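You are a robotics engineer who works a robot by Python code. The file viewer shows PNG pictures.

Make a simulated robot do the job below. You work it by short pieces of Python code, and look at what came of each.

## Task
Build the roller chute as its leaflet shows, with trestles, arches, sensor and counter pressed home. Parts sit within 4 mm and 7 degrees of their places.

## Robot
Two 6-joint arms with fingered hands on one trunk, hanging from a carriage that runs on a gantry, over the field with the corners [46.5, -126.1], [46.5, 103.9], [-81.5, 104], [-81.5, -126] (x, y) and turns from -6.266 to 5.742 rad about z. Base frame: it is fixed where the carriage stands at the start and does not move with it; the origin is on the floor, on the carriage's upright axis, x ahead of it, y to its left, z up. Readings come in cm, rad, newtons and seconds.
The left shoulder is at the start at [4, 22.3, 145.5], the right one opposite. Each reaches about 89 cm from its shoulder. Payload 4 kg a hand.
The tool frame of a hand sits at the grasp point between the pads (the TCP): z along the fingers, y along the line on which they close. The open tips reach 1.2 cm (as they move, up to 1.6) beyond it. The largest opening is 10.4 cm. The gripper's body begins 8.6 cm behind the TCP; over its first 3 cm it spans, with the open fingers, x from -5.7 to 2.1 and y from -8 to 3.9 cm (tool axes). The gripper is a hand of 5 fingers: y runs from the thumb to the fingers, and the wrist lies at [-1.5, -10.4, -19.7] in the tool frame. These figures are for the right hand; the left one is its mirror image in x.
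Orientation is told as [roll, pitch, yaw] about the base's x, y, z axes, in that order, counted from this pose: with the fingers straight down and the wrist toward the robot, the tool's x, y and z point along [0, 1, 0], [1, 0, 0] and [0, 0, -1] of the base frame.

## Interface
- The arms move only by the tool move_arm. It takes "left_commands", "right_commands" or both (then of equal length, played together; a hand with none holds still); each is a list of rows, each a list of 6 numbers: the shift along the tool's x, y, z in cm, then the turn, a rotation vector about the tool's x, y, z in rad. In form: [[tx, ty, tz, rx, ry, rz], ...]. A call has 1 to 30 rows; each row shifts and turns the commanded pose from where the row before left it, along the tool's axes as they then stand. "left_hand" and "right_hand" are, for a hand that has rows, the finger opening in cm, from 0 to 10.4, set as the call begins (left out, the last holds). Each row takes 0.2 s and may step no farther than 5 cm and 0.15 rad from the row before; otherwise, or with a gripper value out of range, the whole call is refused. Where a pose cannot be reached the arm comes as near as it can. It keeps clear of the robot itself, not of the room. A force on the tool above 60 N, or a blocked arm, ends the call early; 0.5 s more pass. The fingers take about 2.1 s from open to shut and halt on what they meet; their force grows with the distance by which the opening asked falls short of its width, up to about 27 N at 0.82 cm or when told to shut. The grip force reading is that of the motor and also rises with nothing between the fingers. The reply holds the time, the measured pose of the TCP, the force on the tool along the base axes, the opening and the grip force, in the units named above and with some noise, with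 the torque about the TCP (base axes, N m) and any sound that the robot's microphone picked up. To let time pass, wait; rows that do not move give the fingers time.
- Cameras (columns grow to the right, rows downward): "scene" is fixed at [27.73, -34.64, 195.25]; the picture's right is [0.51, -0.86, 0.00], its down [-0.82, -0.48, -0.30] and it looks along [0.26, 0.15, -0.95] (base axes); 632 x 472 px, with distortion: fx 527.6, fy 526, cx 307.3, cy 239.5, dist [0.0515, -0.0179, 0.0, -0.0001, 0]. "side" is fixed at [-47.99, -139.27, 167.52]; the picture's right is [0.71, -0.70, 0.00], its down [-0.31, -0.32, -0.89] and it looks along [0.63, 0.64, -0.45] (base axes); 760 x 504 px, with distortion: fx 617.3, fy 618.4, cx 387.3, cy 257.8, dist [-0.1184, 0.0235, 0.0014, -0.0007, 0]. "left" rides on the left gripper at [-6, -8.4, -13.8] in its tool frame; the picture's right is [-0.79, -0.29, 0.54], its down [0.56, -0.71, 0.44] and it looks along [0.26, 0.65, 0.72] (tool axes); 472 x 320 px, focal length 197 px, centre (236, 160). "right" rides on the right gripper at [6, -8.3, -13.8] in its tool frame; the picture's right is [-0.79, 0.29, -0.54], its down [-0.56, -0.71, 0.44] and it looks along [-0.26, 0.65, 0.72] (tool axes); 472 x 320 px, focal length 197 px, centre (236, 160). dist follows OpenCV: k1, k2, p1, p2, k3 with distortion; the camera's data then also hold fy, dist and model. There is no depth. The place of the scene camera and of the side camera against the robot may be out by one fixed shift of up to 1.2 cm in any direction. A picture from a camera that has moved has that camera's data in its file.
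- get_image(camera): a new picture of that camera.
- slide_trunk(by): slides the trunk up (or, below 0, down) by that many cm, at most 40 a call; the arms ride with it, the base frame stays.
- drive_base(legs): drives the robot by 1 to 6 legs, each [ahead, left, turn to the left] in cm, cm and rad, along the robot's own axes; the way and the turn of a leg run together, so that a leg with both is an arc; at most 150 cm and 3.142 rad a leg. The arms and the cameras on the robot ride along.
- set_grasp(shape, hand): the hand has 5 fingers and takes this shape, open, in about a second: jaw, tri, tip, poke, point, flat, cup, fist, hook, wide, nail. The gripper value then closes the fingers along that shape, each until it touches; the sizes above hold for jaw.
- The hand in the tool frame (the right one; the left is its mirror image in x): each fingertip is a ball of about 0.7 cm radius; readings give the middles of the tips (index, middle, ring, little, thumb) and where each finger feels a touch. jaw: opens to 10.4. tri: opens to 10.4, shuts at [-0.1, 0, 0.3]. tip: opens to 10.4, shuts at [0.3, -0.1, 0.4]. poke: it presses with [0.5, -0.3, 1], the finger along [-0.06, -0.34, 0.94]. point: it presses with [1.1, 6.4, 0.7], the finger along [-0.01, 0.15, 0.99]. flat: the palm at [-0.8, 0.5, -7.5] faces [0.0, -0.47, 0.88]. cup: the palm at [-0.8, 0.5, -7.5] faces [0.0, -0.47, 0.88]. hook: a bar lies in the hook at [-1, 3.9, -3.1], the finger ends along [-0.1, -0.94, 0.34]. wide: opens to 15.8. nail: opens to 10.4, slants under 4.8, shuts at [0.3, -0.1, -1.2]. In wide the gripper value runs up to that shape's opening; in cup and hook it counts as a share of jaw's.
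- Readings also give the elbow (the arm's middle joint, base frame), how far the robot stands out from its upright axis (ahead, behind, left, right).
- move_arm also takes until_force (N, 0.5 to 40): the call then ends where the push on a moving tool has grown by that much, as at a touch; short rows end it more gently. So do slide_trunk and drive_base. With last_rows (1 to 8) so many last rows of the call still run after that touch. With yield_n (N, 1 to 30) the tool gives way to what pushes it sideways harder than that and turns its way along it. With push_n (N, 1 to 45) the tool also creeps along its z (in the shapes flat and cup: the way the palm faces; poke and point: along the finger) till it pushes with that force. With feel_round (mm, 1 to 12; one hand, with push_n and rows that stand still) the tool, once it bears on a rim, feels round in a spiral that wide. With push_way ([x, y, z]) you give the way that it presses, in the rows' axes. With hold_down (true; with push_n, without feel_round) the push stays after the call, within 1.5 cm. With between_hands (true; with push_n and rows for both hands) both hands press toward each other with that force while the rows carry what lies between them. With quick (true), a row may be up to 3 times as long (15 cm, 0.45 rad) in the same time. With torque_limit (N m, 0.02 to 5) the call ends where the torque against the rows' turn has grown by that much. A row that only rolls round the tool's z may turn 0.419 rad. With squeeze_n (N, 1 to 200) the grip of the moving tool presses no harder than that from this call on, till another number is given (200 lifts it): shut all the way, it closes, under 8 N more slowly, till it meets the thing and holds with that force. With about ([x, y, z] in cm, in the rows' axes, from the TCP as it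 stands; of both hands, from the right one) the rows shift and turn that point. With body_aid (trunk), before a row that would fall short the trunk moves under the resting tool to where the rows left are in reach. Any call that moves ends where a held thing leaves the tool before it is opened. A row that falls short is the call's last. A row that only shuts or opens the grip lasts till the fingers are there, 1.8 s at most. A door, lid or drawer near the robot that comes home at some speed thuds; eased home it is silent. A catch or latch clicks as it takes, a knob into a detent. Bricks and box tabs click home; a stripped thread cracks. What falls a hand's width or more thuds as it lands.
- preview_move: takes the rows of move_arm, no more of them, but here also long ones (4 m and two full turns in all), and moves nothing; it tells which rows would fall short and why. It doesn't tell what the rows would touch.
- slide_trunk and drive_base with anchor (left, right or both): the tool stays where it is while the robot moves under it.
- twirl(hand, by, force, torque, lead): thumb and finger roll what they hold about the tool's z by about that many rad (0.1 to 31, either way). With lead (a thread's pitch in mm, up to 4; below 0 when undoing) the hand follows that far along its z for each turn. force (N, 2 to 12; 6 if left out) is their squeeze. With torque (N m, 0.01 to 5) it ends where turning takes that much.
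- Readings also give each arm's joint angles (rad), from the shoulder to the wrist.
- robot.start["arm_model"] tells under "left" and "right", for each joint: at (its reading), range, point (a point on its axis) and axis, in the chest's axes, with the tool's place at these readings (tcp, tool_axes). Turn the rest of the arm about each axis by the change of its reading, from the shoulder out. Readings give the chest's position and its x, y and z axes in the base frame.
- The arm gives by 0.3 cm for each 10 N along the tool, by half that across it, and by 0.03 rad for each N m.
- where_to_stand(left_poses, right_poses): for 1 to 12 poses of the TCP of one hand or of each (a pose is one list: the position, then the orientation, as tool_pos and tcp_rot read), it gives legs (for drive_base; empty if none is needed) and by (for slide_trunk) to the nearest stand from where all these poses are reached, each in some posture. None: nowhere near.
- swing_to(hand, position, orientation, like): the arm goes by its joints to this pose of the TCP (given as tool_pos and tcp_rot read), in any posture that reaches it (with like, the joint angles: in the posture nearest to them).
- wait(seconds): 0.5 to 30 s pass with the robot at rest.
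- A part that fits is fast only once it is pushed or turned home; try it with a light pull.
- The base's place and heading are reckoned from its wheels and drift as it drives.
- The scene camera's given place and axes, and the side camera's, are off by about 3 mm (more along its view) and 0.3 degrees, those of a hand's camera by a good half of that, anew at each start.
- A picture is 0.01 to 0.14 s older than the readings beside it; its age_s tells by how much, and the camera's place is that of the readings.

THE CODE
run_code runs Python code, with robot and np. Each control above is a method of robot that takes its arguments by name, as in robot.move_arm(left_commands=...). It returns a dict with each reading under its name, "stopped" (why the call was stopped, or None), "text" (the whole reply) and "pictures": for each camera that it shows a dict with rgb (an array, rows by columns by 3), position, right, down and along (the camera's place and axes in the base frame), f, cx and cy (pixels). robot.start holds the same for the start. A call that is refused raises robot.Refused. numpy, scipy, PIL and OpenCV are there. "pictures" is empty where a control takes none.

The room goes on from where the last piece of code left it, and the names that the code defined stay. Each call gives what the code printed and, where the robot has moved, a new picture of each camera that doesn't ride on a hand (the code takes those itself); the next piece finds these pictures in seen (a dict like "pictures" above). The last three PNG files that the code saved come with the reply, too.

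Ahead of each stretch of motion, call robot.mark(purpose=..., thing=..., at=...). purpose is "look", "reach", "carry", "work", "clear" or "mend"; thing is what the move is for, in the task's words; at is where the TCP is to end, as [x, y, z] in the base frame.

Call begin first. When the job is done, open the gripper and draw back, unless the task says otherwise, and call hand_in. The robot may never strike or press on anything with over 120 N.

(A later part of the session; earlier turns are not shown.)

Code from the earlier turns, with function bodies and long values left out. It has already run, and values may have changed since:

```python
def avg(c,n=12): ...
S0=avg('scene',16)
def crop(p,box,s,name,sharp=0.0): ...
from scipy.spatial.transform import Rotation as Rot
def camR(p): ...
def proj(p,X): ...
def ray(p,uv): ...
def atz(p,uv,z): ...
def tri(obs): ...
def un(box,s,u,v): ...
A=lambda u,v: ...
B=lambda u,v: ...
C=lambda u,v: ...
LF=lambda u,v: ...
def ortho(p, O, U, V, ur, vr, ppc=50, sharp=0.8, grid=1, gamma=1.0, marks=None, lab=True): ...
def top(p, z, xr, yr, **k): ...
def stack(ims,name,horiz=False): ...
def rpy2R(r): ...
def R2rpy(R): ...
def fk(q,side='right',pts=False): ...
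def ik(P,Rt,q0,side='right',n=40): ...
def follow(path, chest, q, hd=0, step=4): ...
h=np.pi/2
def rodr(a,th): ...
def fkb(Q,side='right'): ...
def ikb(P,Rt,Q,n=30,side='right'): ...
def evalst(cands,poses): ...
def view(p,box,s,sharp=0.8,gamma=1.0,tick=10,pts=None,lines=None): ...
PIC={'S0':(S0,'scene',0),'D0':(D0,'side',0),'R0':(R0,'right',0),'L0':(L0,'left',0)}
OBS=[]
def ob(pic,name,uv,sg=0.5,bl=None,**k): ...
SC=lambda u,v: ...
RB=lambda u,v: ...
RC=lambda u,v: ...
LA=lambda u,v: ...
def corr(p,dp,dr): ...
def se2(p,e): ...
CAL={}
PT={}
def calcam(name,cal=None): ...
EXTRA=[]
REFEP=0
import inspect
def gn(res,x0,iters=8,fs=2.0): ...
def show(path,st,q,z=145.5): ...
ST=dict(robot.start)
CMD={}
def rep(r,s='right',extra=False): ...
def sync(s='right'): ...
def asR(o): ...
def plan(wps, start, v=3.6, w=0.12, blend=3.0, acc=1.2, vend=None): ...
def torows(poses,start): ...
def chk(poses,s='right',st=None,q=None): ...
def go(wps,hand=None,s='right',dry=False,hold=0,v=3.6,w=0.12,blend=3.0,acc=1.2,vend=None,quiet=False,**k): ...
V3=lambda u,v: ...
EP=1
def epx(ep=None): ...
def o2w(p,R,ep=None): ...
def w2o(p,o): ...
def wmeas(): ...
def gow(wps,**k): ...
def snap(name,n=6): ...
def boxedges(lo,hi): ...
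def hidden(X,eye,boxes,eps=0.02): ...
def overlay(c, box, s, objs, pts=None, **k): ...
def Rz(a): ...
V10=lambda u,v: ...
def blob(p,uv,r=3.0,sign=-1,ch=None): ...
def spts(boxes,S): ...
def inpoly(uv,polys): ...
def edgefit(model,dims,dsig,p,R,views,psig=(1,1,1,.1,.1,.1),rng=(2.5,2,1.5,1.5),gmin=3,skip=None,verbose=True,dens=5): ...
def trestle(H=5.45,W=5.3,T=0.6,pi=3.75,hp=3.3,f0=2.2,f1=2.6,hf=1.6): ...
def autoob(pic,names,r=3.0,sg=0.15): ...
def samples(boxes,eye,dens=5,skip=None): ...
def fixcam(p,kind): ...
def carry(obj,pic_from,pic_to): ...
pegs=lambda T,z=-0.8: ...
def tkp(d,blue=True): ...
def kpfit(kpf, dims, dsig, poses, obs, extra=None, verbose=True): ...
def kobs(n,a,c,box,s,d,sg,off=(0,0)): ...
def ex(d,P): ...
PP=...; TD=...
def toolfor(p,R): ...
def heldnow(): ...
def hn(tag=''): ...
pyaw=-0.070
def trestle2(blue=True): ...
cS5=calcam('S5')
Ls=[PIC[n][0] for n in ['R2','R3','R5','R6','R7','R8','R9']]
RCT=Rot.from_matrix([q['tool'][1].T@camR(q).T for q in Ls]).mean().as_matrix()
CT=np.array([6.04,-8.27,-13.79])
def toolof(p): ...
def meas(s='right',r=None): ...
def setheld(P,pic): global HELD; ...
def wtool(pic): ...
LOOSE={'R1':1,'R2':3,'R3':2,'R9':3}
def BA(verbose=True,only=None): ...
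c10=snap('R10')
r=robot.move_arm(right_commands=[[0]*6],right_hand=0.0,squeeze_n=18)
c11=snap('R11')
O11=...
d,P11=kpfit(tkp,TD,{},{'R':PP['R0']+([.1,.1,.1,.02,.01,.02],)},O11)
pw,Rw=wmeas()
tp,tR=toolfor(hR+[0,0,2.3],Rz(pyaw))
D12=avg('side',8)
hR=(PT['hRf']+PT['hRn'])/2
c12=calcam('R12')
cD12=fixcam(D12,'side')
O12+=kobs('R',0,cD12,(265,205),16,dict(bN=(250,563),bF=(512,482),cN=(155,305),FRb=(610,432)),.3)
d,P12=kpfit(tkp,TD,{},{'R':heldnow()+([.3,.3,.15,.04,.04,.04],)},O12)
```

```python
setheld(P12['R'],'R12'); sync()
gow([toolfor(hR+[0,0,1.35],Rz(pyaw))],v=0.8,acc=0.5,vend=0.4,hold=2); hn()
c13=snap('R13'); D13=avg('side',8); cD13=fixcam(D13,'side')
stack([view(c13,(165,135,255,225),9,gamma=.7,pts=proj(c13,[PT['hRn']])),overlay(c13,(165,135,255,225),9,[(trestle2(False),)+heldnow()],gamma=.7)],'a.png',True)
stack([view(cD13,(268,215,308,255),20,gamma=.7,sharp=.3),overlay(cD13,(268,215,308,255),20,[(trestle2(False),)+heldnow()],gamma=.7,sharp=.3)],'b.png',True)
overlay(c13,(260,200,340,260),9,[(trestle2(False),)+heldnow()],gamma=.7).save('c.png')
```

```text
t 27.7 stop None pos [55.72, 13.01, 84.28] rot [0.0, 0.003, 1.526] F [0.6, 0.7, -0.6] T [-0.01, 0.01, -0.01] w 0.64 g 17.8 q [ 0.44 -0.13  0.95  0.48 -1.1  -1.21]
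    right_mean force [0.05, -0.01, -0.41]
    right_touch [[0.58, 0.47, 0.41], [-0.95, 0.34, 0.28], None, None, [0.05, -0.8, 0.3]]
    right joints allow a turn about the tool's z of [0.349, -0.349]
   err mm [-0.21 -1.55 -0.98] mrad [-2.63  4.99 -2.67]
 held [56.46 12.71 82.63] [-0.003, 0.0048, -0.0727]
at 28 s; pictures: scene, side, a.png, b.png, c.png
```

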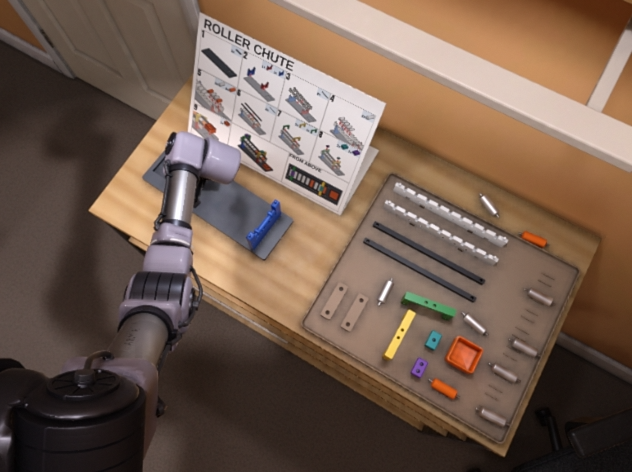

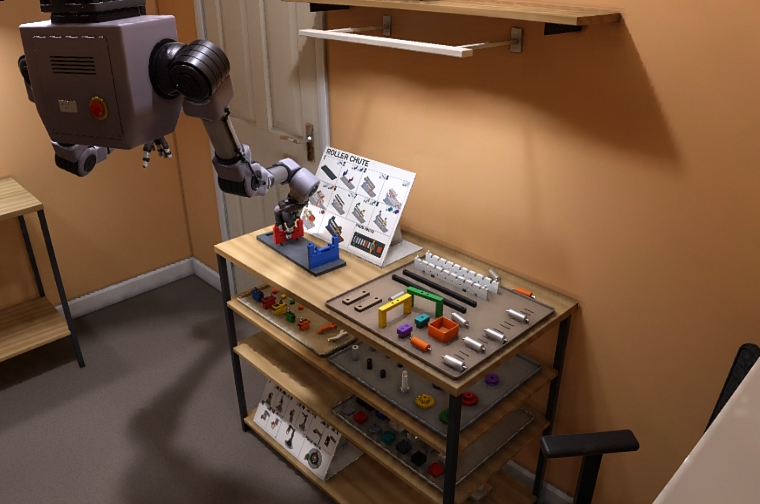

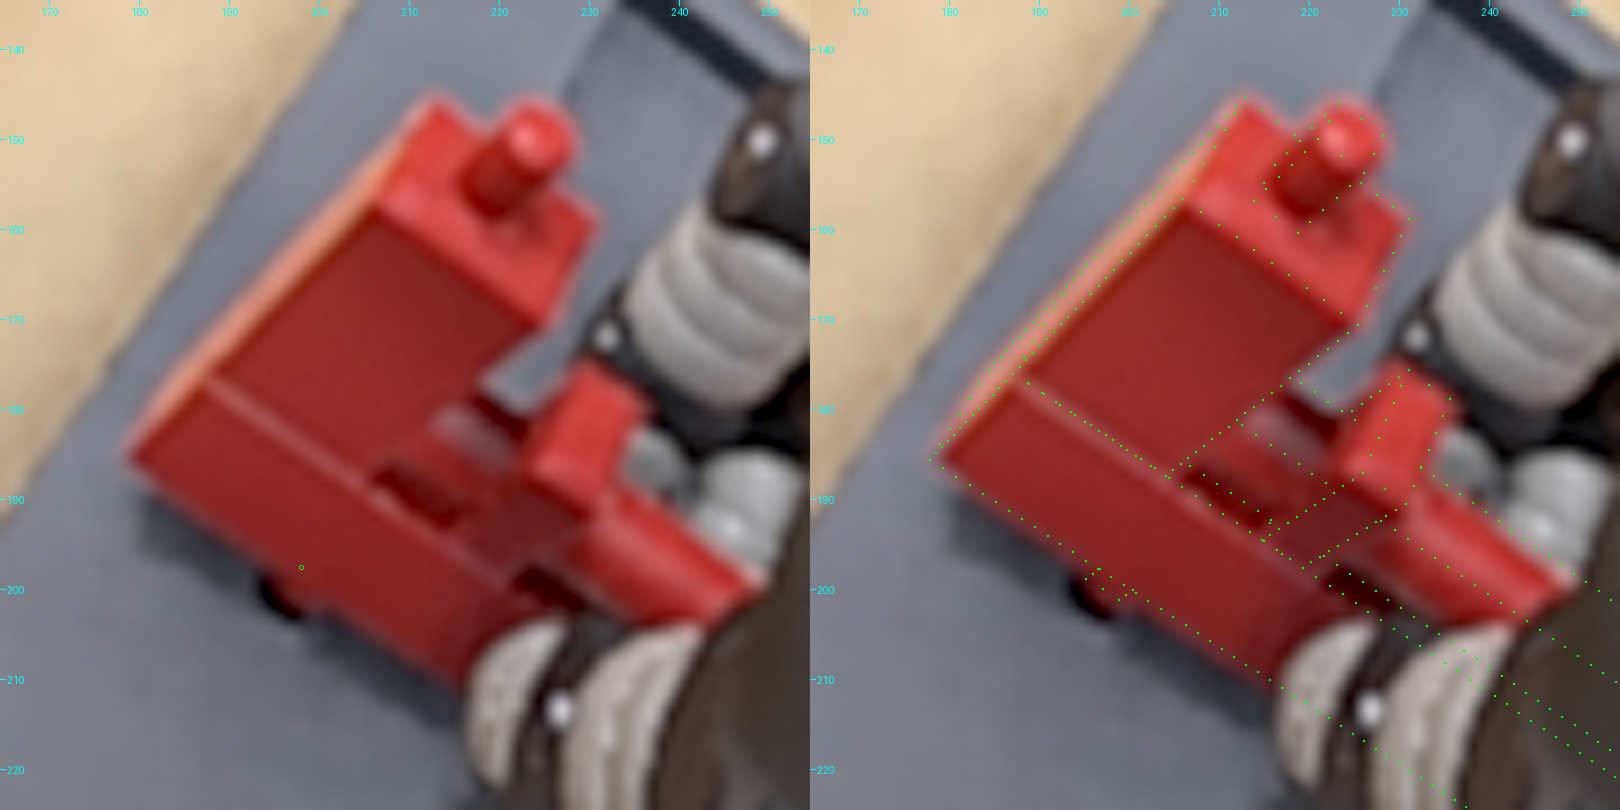

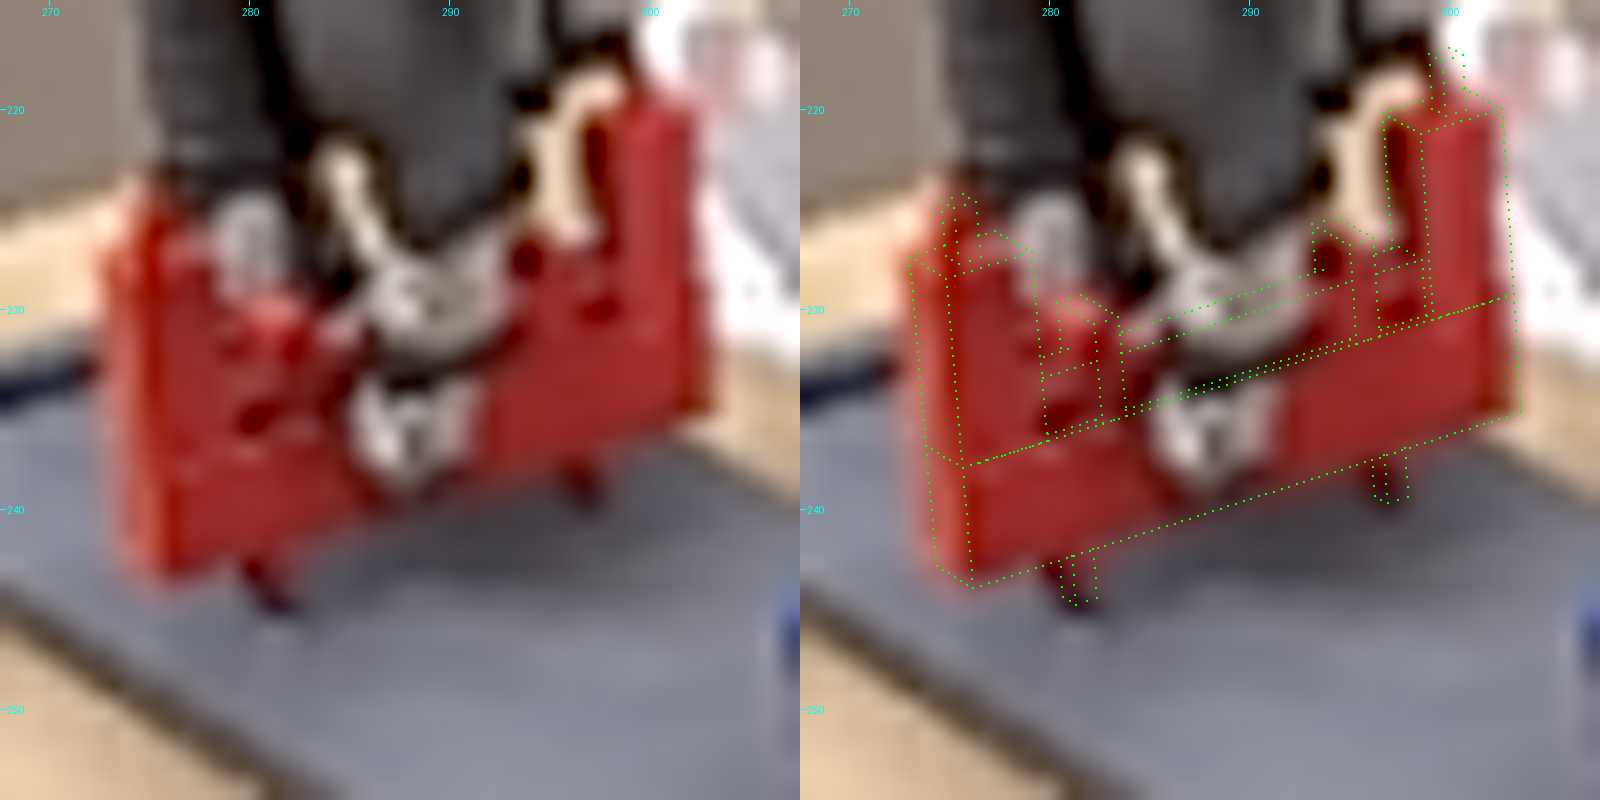

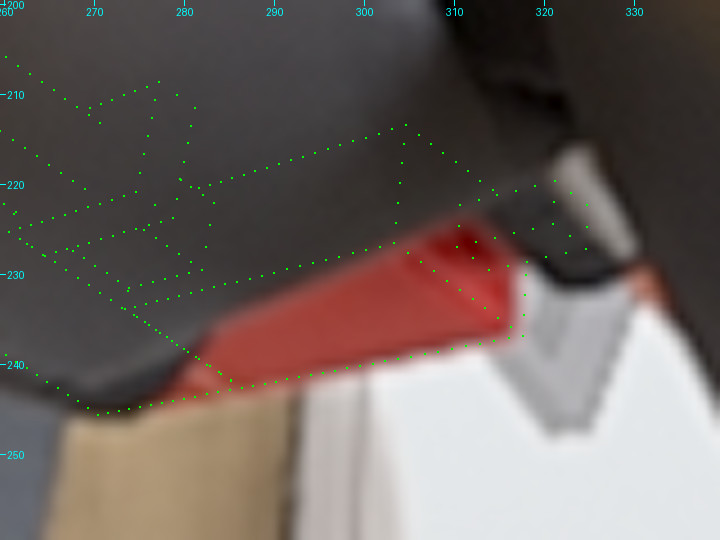

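```python
TRD={'R0':(31.86,-38.63,102.8),'R1':(47.55,-22.0,102.83),'R2':(47.84,-28.09,91.51),'R3':(48.17,-27.94,85.22),'R4':(48.13,-27.97,85.22),'R5':(54.12,-6.26,88.18),'R6':(54.17,-6.27,86.27),'R7':(54.24,-6.34,85.18),'R8':(54.27,-6.32,85.15),'R9':(47.96,-32.94,89.38),'R10':(48.09,-32.93,83.21),'R11':(48.1,-32.91,83.25),'R12':(55.59,13.1,85.59),'R13':(55.72,13.01,84.28)}
offs=[]
for n,t in TRD.items():
    q=PIC[n][0]; q.setdefault('rawpos',np.array(q['position'])); R=toolof(q)[1]; o=R.T@(q['rawpos']-t); print(n,o,end=' ')
    if n not in('R4','R8','R11'): offs.append(o)
print(np.mean(offs,0),np.std(offs,0))
CT=np.array([6.04,-8.28,-13.79])
def fuse(q,t):
    q.setdefault('rawpos',np.array(q['position'])); R=camR(q).T@RCT.T
    q['position']=(q['rawpos']+np.array(t)+R@CT)/2; q['tool']=toolof(q); return q
for n,t in TRD.items(): fuse(PIC[n][0],t)
def meas(s='right',r=None):
    if s=='right' and r is None: return fuse(dict(robot.get_image(camera='right')['pictures']['right']),ST['right_tool_pos'])['tool']
    r=ST if r is None else r
    return np.array(r[s+'_tool_pos'],float),rpy2R(r[s+'_tcp_rot'])
def snap(name,n=6):
    p=fuse(avg('right',n),ST['right_tool_pos']); p['st']=dict(ST); p['cmd']=CMD['right']; PIC[name]=(p,'right',EP); return calcam(name)
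for n in TRD: LOOSE[n]=LOOSE.get(n,0.5)
ob('R13','hRn',[196.9,199.6],0.3)
BA(verbose=False)
for n in TRD:
    if 'pic'+n in CAL: print(n,np.round(CAL['pic'+n]*[10,10,10,1000,1000,1000],1))
print({k:np.round(CAL[k],4) for k in('right','ep1')}); print([PT[n] for n in('hBn','hBf','hRn','hRf')])
hB=(PT['hBf']+PT['hBn'])/2; hR=(PT['hRf']+PT['hRn'])/2
c13=calcam('R13'); cD13=fixcam(D13,'side'); c12=calcam('R12'); cD12=fixcam(D12,'side')
O13=kobs('R',0,c13,(165,135),9,dict(pegN=(537,138),BL=(433,92),FL=(374,206),FR=(549,328),BR=(603,217),FLb=(120,460),seam=(205,380),bN=(310,580)),.35)+kobs('R',0,c13,(260,200),9,dict(fFR=(517,333)),.35)
O13+=kobs('R',0,cD13,(268,215),20,dict(bN=(268,585),bF=(580,487),FRb=(713,412)),.25)
d,P13=kpfit(tkp,TD,{},{'R':heldnow()+([.3,.3,.15,.04,.04,.04],)},O13)
print(pegs((0,)+P13['R'],-1.0),PT['hRn'],PT['hRf'],hR)
```

```text
R0 [  6.06  -8.38 -13.77] R1 [  6.01  -8.41 -13.82] R2 [  6.    -8.22 -13.78] R3 [  6.17  -8.1  -13.63] R4 [  6.16  -8.1  -13.63] R5 [  5.98  -8.28 -13.72] R6 [  6.08  -8.2  -13.85] R7 [  6.17  -8.17 -13.9 ] R8 [  6.16  -8.27 -13.78] R9 [  6.19  -8.31 -13.91] R10 [  6.06  -8.3  -13.78] R11 [  6.05  -8.3  -13.78] R12 [  6.06  -8.15 -13.71] R13 [  6.1   -8.31 -13.74] [  6.08  -8.26 -13.78] [0.07 0.09 0.08]
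cost 51.8 dof 120
R0 [ 0.2 -0.2 -0.1 -0.6 -0.1 -0.5]
R1 [-0.5  0.2 -0.   0.9  0.9  0.2]
R2 [ 0.  -0.2 -0.1  0.6  0.2  0.8]
R3 [-0.4 -0.2  0.  -0.2  0.4  0.1]
R4 [-0.1 -0.1 -0.  -0.2  0.1  0.1]
R5 [ 0.4  0.3  0.1  0.3 -0.5  0.2]
R6 [ 0.   0.1  0.   0.2 -0.  -0. ]
R9 [ 0.5 -0.7  0.8 -0.7 -0.3  0. ]
R12 [-0.4  0.5 -0.2  0.4  0.3  0. ]
R13 [ 0.1 -0.6  0.1 -0.4 -0.1 -0.1]
{'right': array([ 0.07,  0.05, -0.1 ,  0.  ,  0.  , -0.  ]), 'ep1': array([ 0.  , -0.01,  0.  ])}
[array([52.14, -6.49, 81.4 ]), array([58.13, -6.93, 81.4 ]), array([53.47, 12.95, 81.4 ]), array([59.46, 12.53, 81.41])]
R [56.48 12.81 82.61] [-0.0062, 0.0037, -0.0692] sd [0.022, 0.027, 0.034, 0.005, 0.003, 0.004]
R/pegN(0.4,0.2) R/BL(0.2,0.9) R/FL(-0.1,-0.5) R/FR(-0.1,-0.2) R/BR(-0.5,0.4) R/FLb(0.0,0.2) R/seam(-0.1,-0.5) R/bN(-0.5,-1.0) R/fFR(0.4,-0.1) R/bN(0.3,0.2) R/bF(0.3,0.0) R/FRb(0.2,-0.2) cost 23.9
[[53.48 13.01 81.62]
 [59.47 12.59 81.6 ]] [53.47 12.95 81.4 ] [59.46 12.53 81.41] [56.46 12.74 81.41]
at 28 s; pictures: none, as the robot has not moved
```

```python
setheld(P13['R'],'R13')
robot.mark(purpose='work',thing='red trestle',at=[55.7,13.0,83.1])
CMD['right']=w2o(*wtool('R13'))
gow([toolfor(hR+[0,0,1.0],Rz(pyaw)),toolfor(hR+[0,0,-0.7],Rz(pyaw))],v=0.35,acc=0.3,blend=0.1,until_force=11); hn()
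c14=snap('R14'); D14=avg('side',8); cD14=fixcam(D14,'side')
stack([view(c14,(165,135,255,225),9,gamma=.7),overlay(cD14,(268,215,308,255),20,[(trestle2(False),hR,Rz(pyaw))],gamma=.7,sharp=.3)],'a.png',True)
```

```text
t 29.5 stop stopped in row 6 (right hand): the force on the tool changed by as much as was asked; the commanded pose now lies on the row's line, as far along as the tool got pos [55.64, 12.9, 83.19] rot [-0.007, -0.002, 1.529] F [-1.2, -1.5, 3.8] T [0.0, 0.02, 0.04] w 0.64 g 18.1 q [ 0.45 -0.13  0.9   0.5  -1.06 -1.24]
    right_touch [[0.59, 0.37, 0.47], [-1.03, 0.38, 0.36], None, None, [0.08, -0.85, 0.29]]
    right joints allow a turn about the tool's z of [0.349, -0.349]
    heard snap
    stopped in row 6 (right hand) the force on the tool changed by as much as was asked; the commanded pose now lies on the row's line, as far along as the tool got
 held [56.47 12.64 81.53] [-0.0024, -0.0008, -0.0692]
at 29 s; pictures: scene, side, a.png
```

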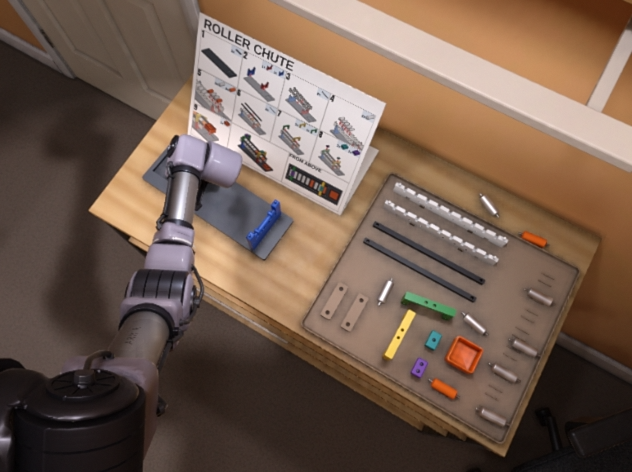

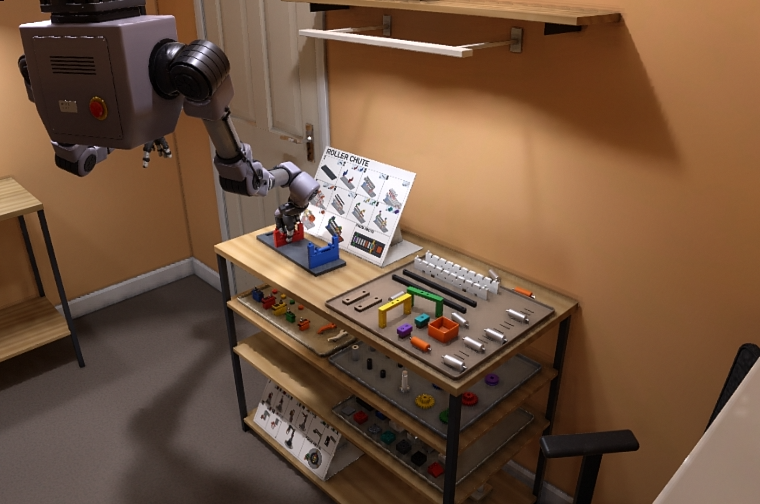

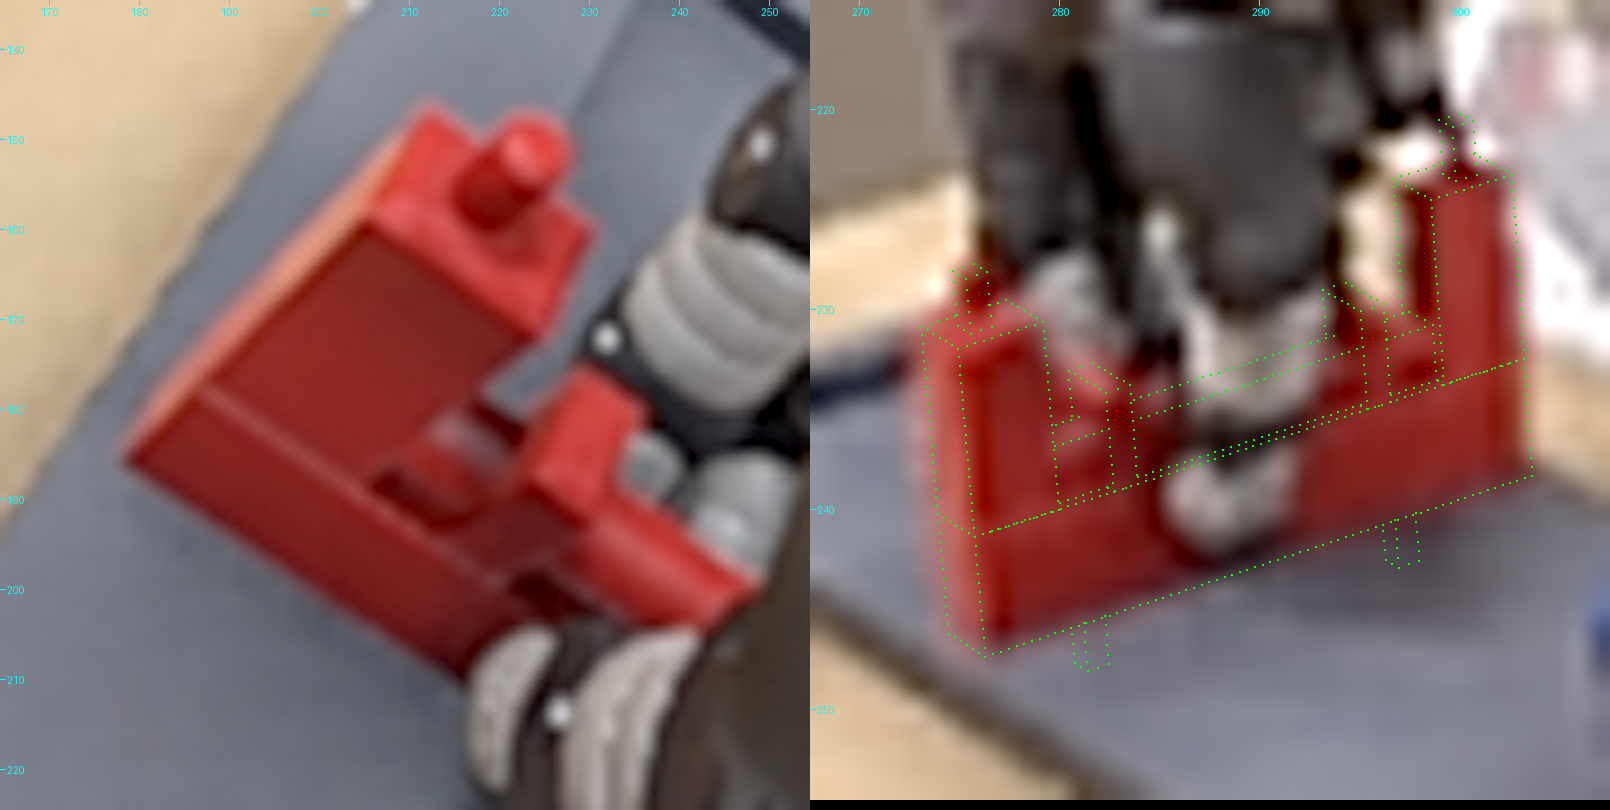

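```python
def comfort(cands,poses):
    M,QQ=evalst(cands,poses); Q=QQ.transpose(1,0,2)
    m=np.minimum.reduce([Q[...,0]+1.15,Q[...,1]+.4,Q[...,2]-.3,2.5-Q[...,2],-Q[...,4]-.15,Q[...,4]+2.0,2.8-np.abs(Q[...,3])])
    return np.where(M<-0.001,M,m)
def beststand(poses,near,zs=(145.5,),hds=np.arange(-.4,1.01,.1),xs=range(-4,33,4),ys=range(-40,29,4),good=0.42,show=5,wz=1.0):
    cands=np.array([(x,y,hd,z) for x in xs for y in ys for hd in hds for z in zs],float)
    m=comfort(cands,poses).min(1); d=np.hypot(cands[:,0]-near[0],cands[:,1]-near[1])+35*np.abs(cands[:,2]-near[2])+wz*np.abs(cands[:,3]-145.5)
    sc=d+300*np.maximum(0,good-m)
    for i in np.argsort(sc)[:show]: print(cands[i],round(m[i],2),round(d[i],1))
    return cands[np.argmin(sc)]
rp=[-.1,0,pyaw]
Bst=beststand([([59,2.8,87],rp),([52.6,3.2,87],rp),([52.6,3.2,93],rp),([59,2.8,93],rp)],(10,-10,.3))
print()
Ast=beststand([([74.2,-40.5,82.5],0),([79.1,-40.5,82.5],0),([79.1,-40.5,92],0)],Bst)
cS,cD=calcam('S0'),calcam('D0')
stack([top(cS,83.7,(71,82),(-56,-25),ppc=48),ortho(cD,[73.8,0,0],[0,1,0],[0,0,1],(-25,-56),(79,86),ppc=48),ortho(calcam('R0'),[73.8,0,0],[0,1,0],[0,0,1],(-25,-56),(79,86),ppc=48)],'a.png')
```

```text
[ -4.   12.    0.5 145.5] 0.42 33.1
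[ -4.    8.    0.6 145.5] 0.43 33.3
[  4.   16.    0.5 145.5] 0.42 33.7
[ -4.    4.    0.7 145.5] 0.45 33.8
[ -4.   16.    0.4 145.5] 0.42 33.0

[ 12.  -16.    0.5 145.5] 0.42 32.2
[ 16.  -12.    0.5 145.5] 0.41 31.2
[ 16.  -16.    0.5 145.5] 0.46 34.4
[ 16.  -12.    0.4 145.5] 0.44 34.7
[ 16.   -8.    0.4 145.5] 0.41 31.8
at 29 s; pictures: a.png
```

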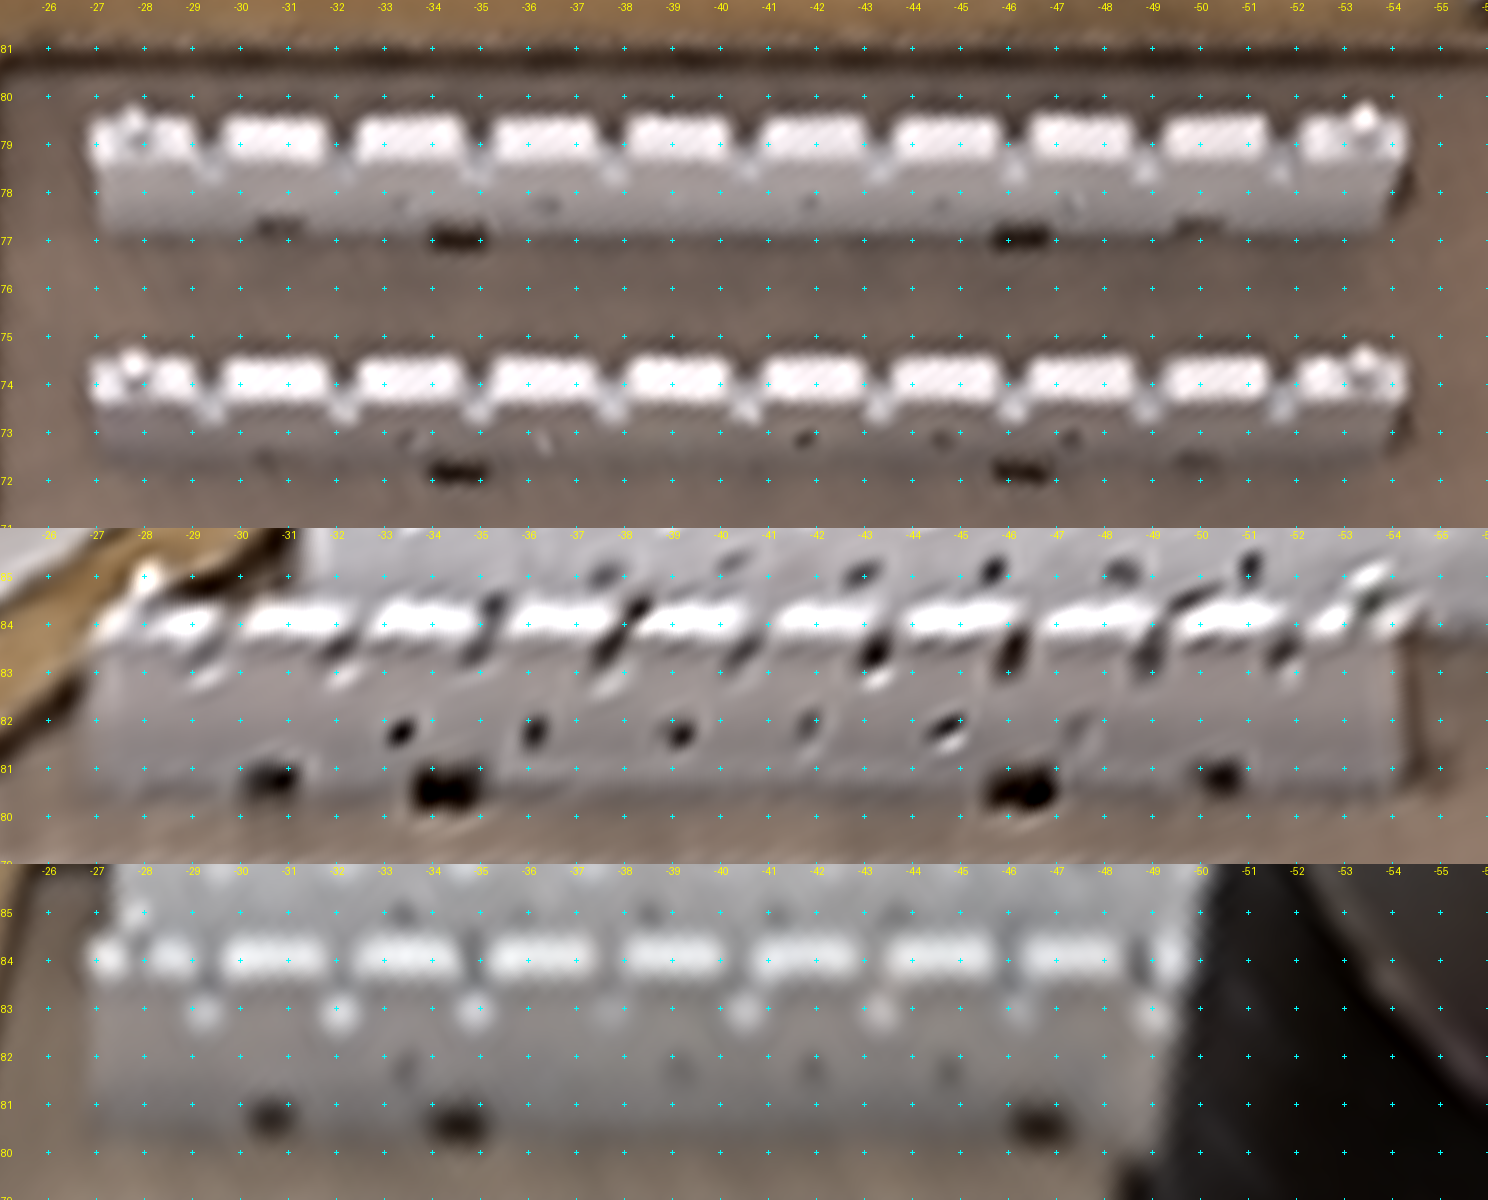

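```python
def basepose(): 
    b=ST['robot x, y, heading']; c=ST['chest position']; a=ST['chest axes'][0]
    return np.array([(b[0]+c[0])/2,(b[1]+c[1])/2,np.arctan2(a[1],a[0])])
def leg(to,frm=None):
    b=basepose() if frm is None else frm; dth=to[2]-b[2]; d=Rz(-b[2]-dth/2)[:2,:2]@(np.array(to[:2])-b[:2])
    if abs(dth)>1e-4: d=d*(dth/2)/np.sin(dth/2)
    return [float(d[0]),float(d[1]),float(dth)]
def before(st,p,o):
    # where the tool must be now, so that the drive to the stand st brings it to this world pose
    p,R=w2o(p,o); b=basepose(); Q=Rz(b[2]-st[2]); return Q@(p-[st[0],st[1],0])+[b[0],b[1],0],Q@R
NEP=1
def drive(st):
    global EP,NEP
    b0=basepose(); r=robot.drive_base(legs=[leg(st)]); rep(r); old=epx().copy(); NEP+=1; EP=NEP; CAL['ep%d'%EP]=old; sync(); sync('left'); print('base',basepose()); return r
def release(up=0.0,w=3.0,n=2):
    r=robot.move_arm(right_commands=[[0,0,-up,0,0,0]]+[[0]*6]*(n-1),right_hand=w); rep(r); sync()
STA=np.array([15,-12,0.44])
robot.mark(purpose='clear',thing='red trestle',at=[55.6,12.9,91])
release(0.1,3.0,2)
robot.mark(purpose='reach',thing='rail',at=[74.3,-40.5,82.55])
p,R=meas(); tp,tR=before(STA,[74.3,-40.5,89],0); print(tp,leg(STA))
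wps=[(p+[0,0,9],R),([58,-8,94],0.7),(tp+[0,4,3],0.1),(tp,tR)]
go(wps,dry=True); go(wps,v=4.2,w=0.13,blend=[3,6,4])
drive(STA)
c15=snap('R15'); S15=avg('scene',8); D15=avg('side',8)
view(c15,(0,0,472,320),3).save('a.png')
```

```text
t 31.0 stop None pos [55.65, 12.91, 83.23] rot [-0.007, -0.002, 1.528] F [0.6, 0.1, 0.2] T [0.02, -0.05, 0.01] w 3.02 g 0.0 q [ 0.45 -0.13  0.9   0.5  -1.06 -1.24]
    right joints allow a turn about the tool's z of [0.349, -0.349]
[ 61.42 -29.41  89.  ] [6.775172351840276, -15.570844647086119, 0.0012644769017844393]
rows 18 ikerr 0.0 qmin [-0.18 -0.15  0.96  0.18 -1.34 -1.22] qmax [ 0.43  0.54  1.78  0.49 -0.78  0.6 ] maxstep 0.15507075909646484
every row is in reach
right fingertips at the last pose, as now bent (base frame): [[63.5, -28.6, 88.5], [63.5, -30.3, 88.5], [60.6, -31.9, 94.5], [60.3, -33.5, 95.1], [58.9, -29.3, 88.6]]
t 34.8 stop None pos [61.32, -29.4, 88.71] rot [0.007, -0.005, -0.005] F [0.1, -1.3, 0.2] T [-0.02, 0.02, -0.01] w 3.06 g 0.0 q [-0.19  0.54  1.53  0.19 -0.77  0.61]
    right joints allow a turn about the tool's z of [2.618, -1.92]
   err mm [-1.48  0.28 -2.32] mrad [ 7.56 -5.02 -3.89]
t 36.4 stop None pos [73.95, -40.56, 88.88] rot [0.007, -0.005, -0.005] F [-0.3, -0.1, 0.4] T [0.01, -0.02, 0.0] w 3.06 g 0.1 q [-0.2   0.54  1.53  0.19 -0.77  0.61]
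base [ 14.93 -11.62   0.44]
at 36 s; pictures: scene, side, a.png
```

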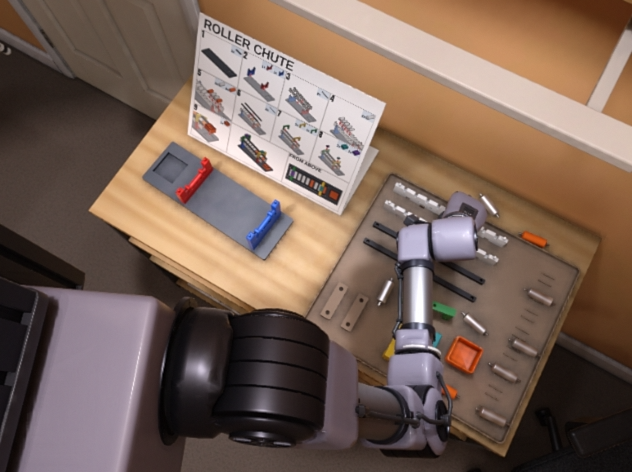

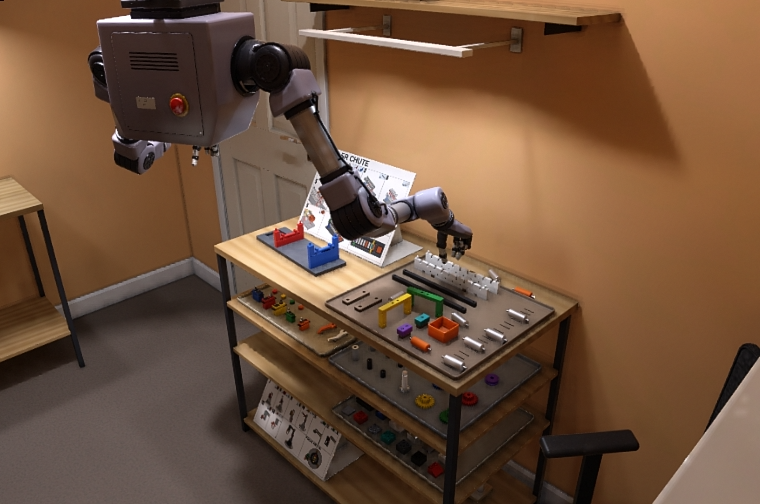

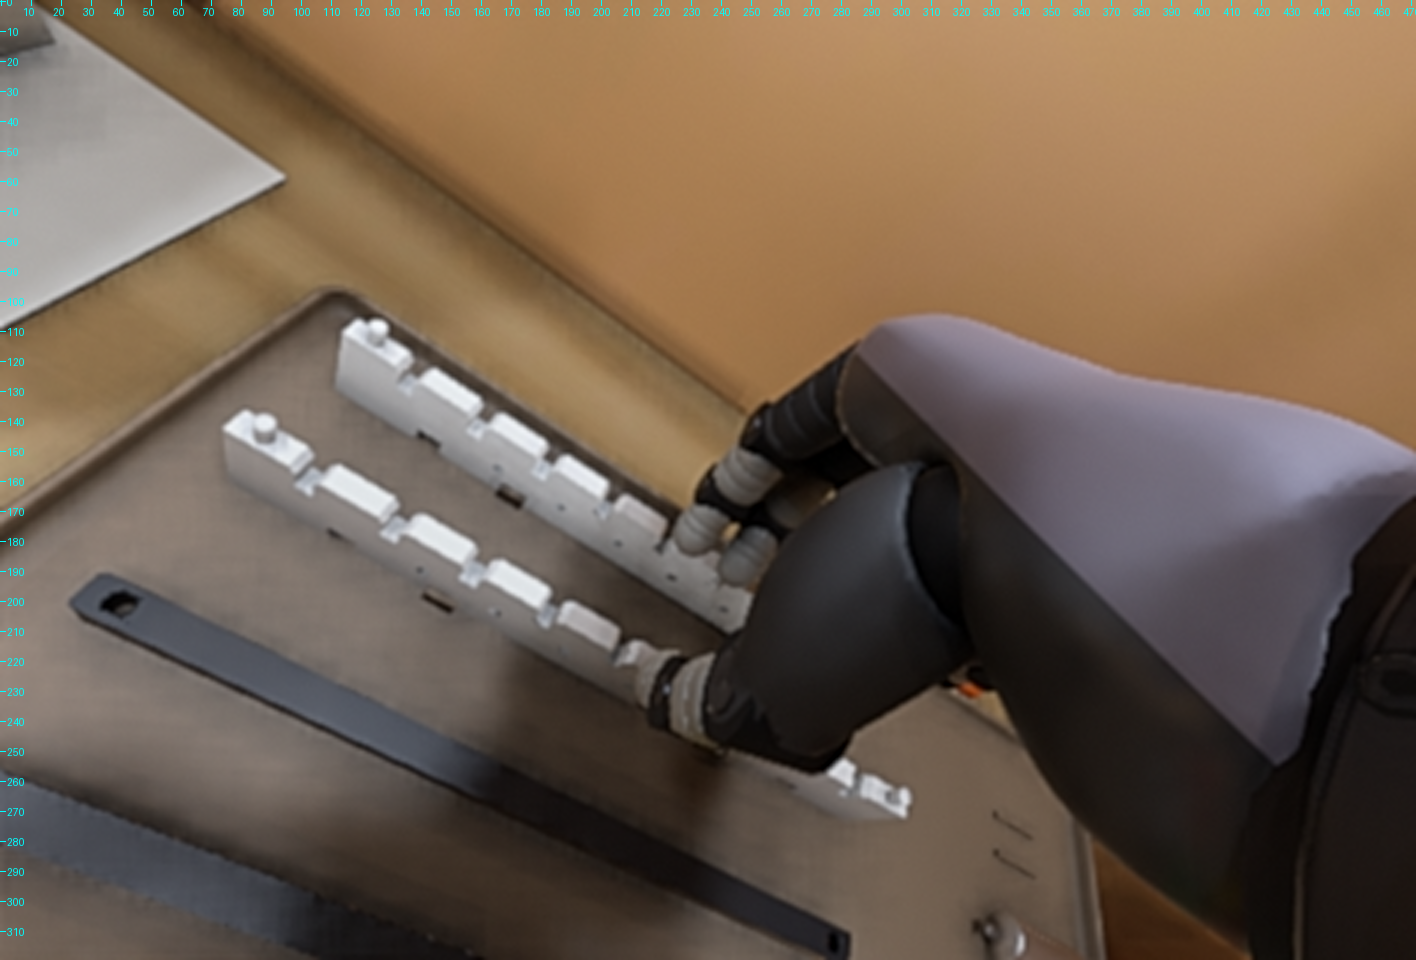

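```python
view(c15,(15,95,175,215),10,gamma=.9).save('a.png')
view(c15,(240,235,340,320),10,gamma=.8).save('b.png')
stack([view(S0,(358,175,418,250),12,gamma=.8),view(S0,(460,228,520,308),12,gamma=.8)],'c.png',True)
```

```text
at 36 s; pictures: a.png, b.png, c.png
```

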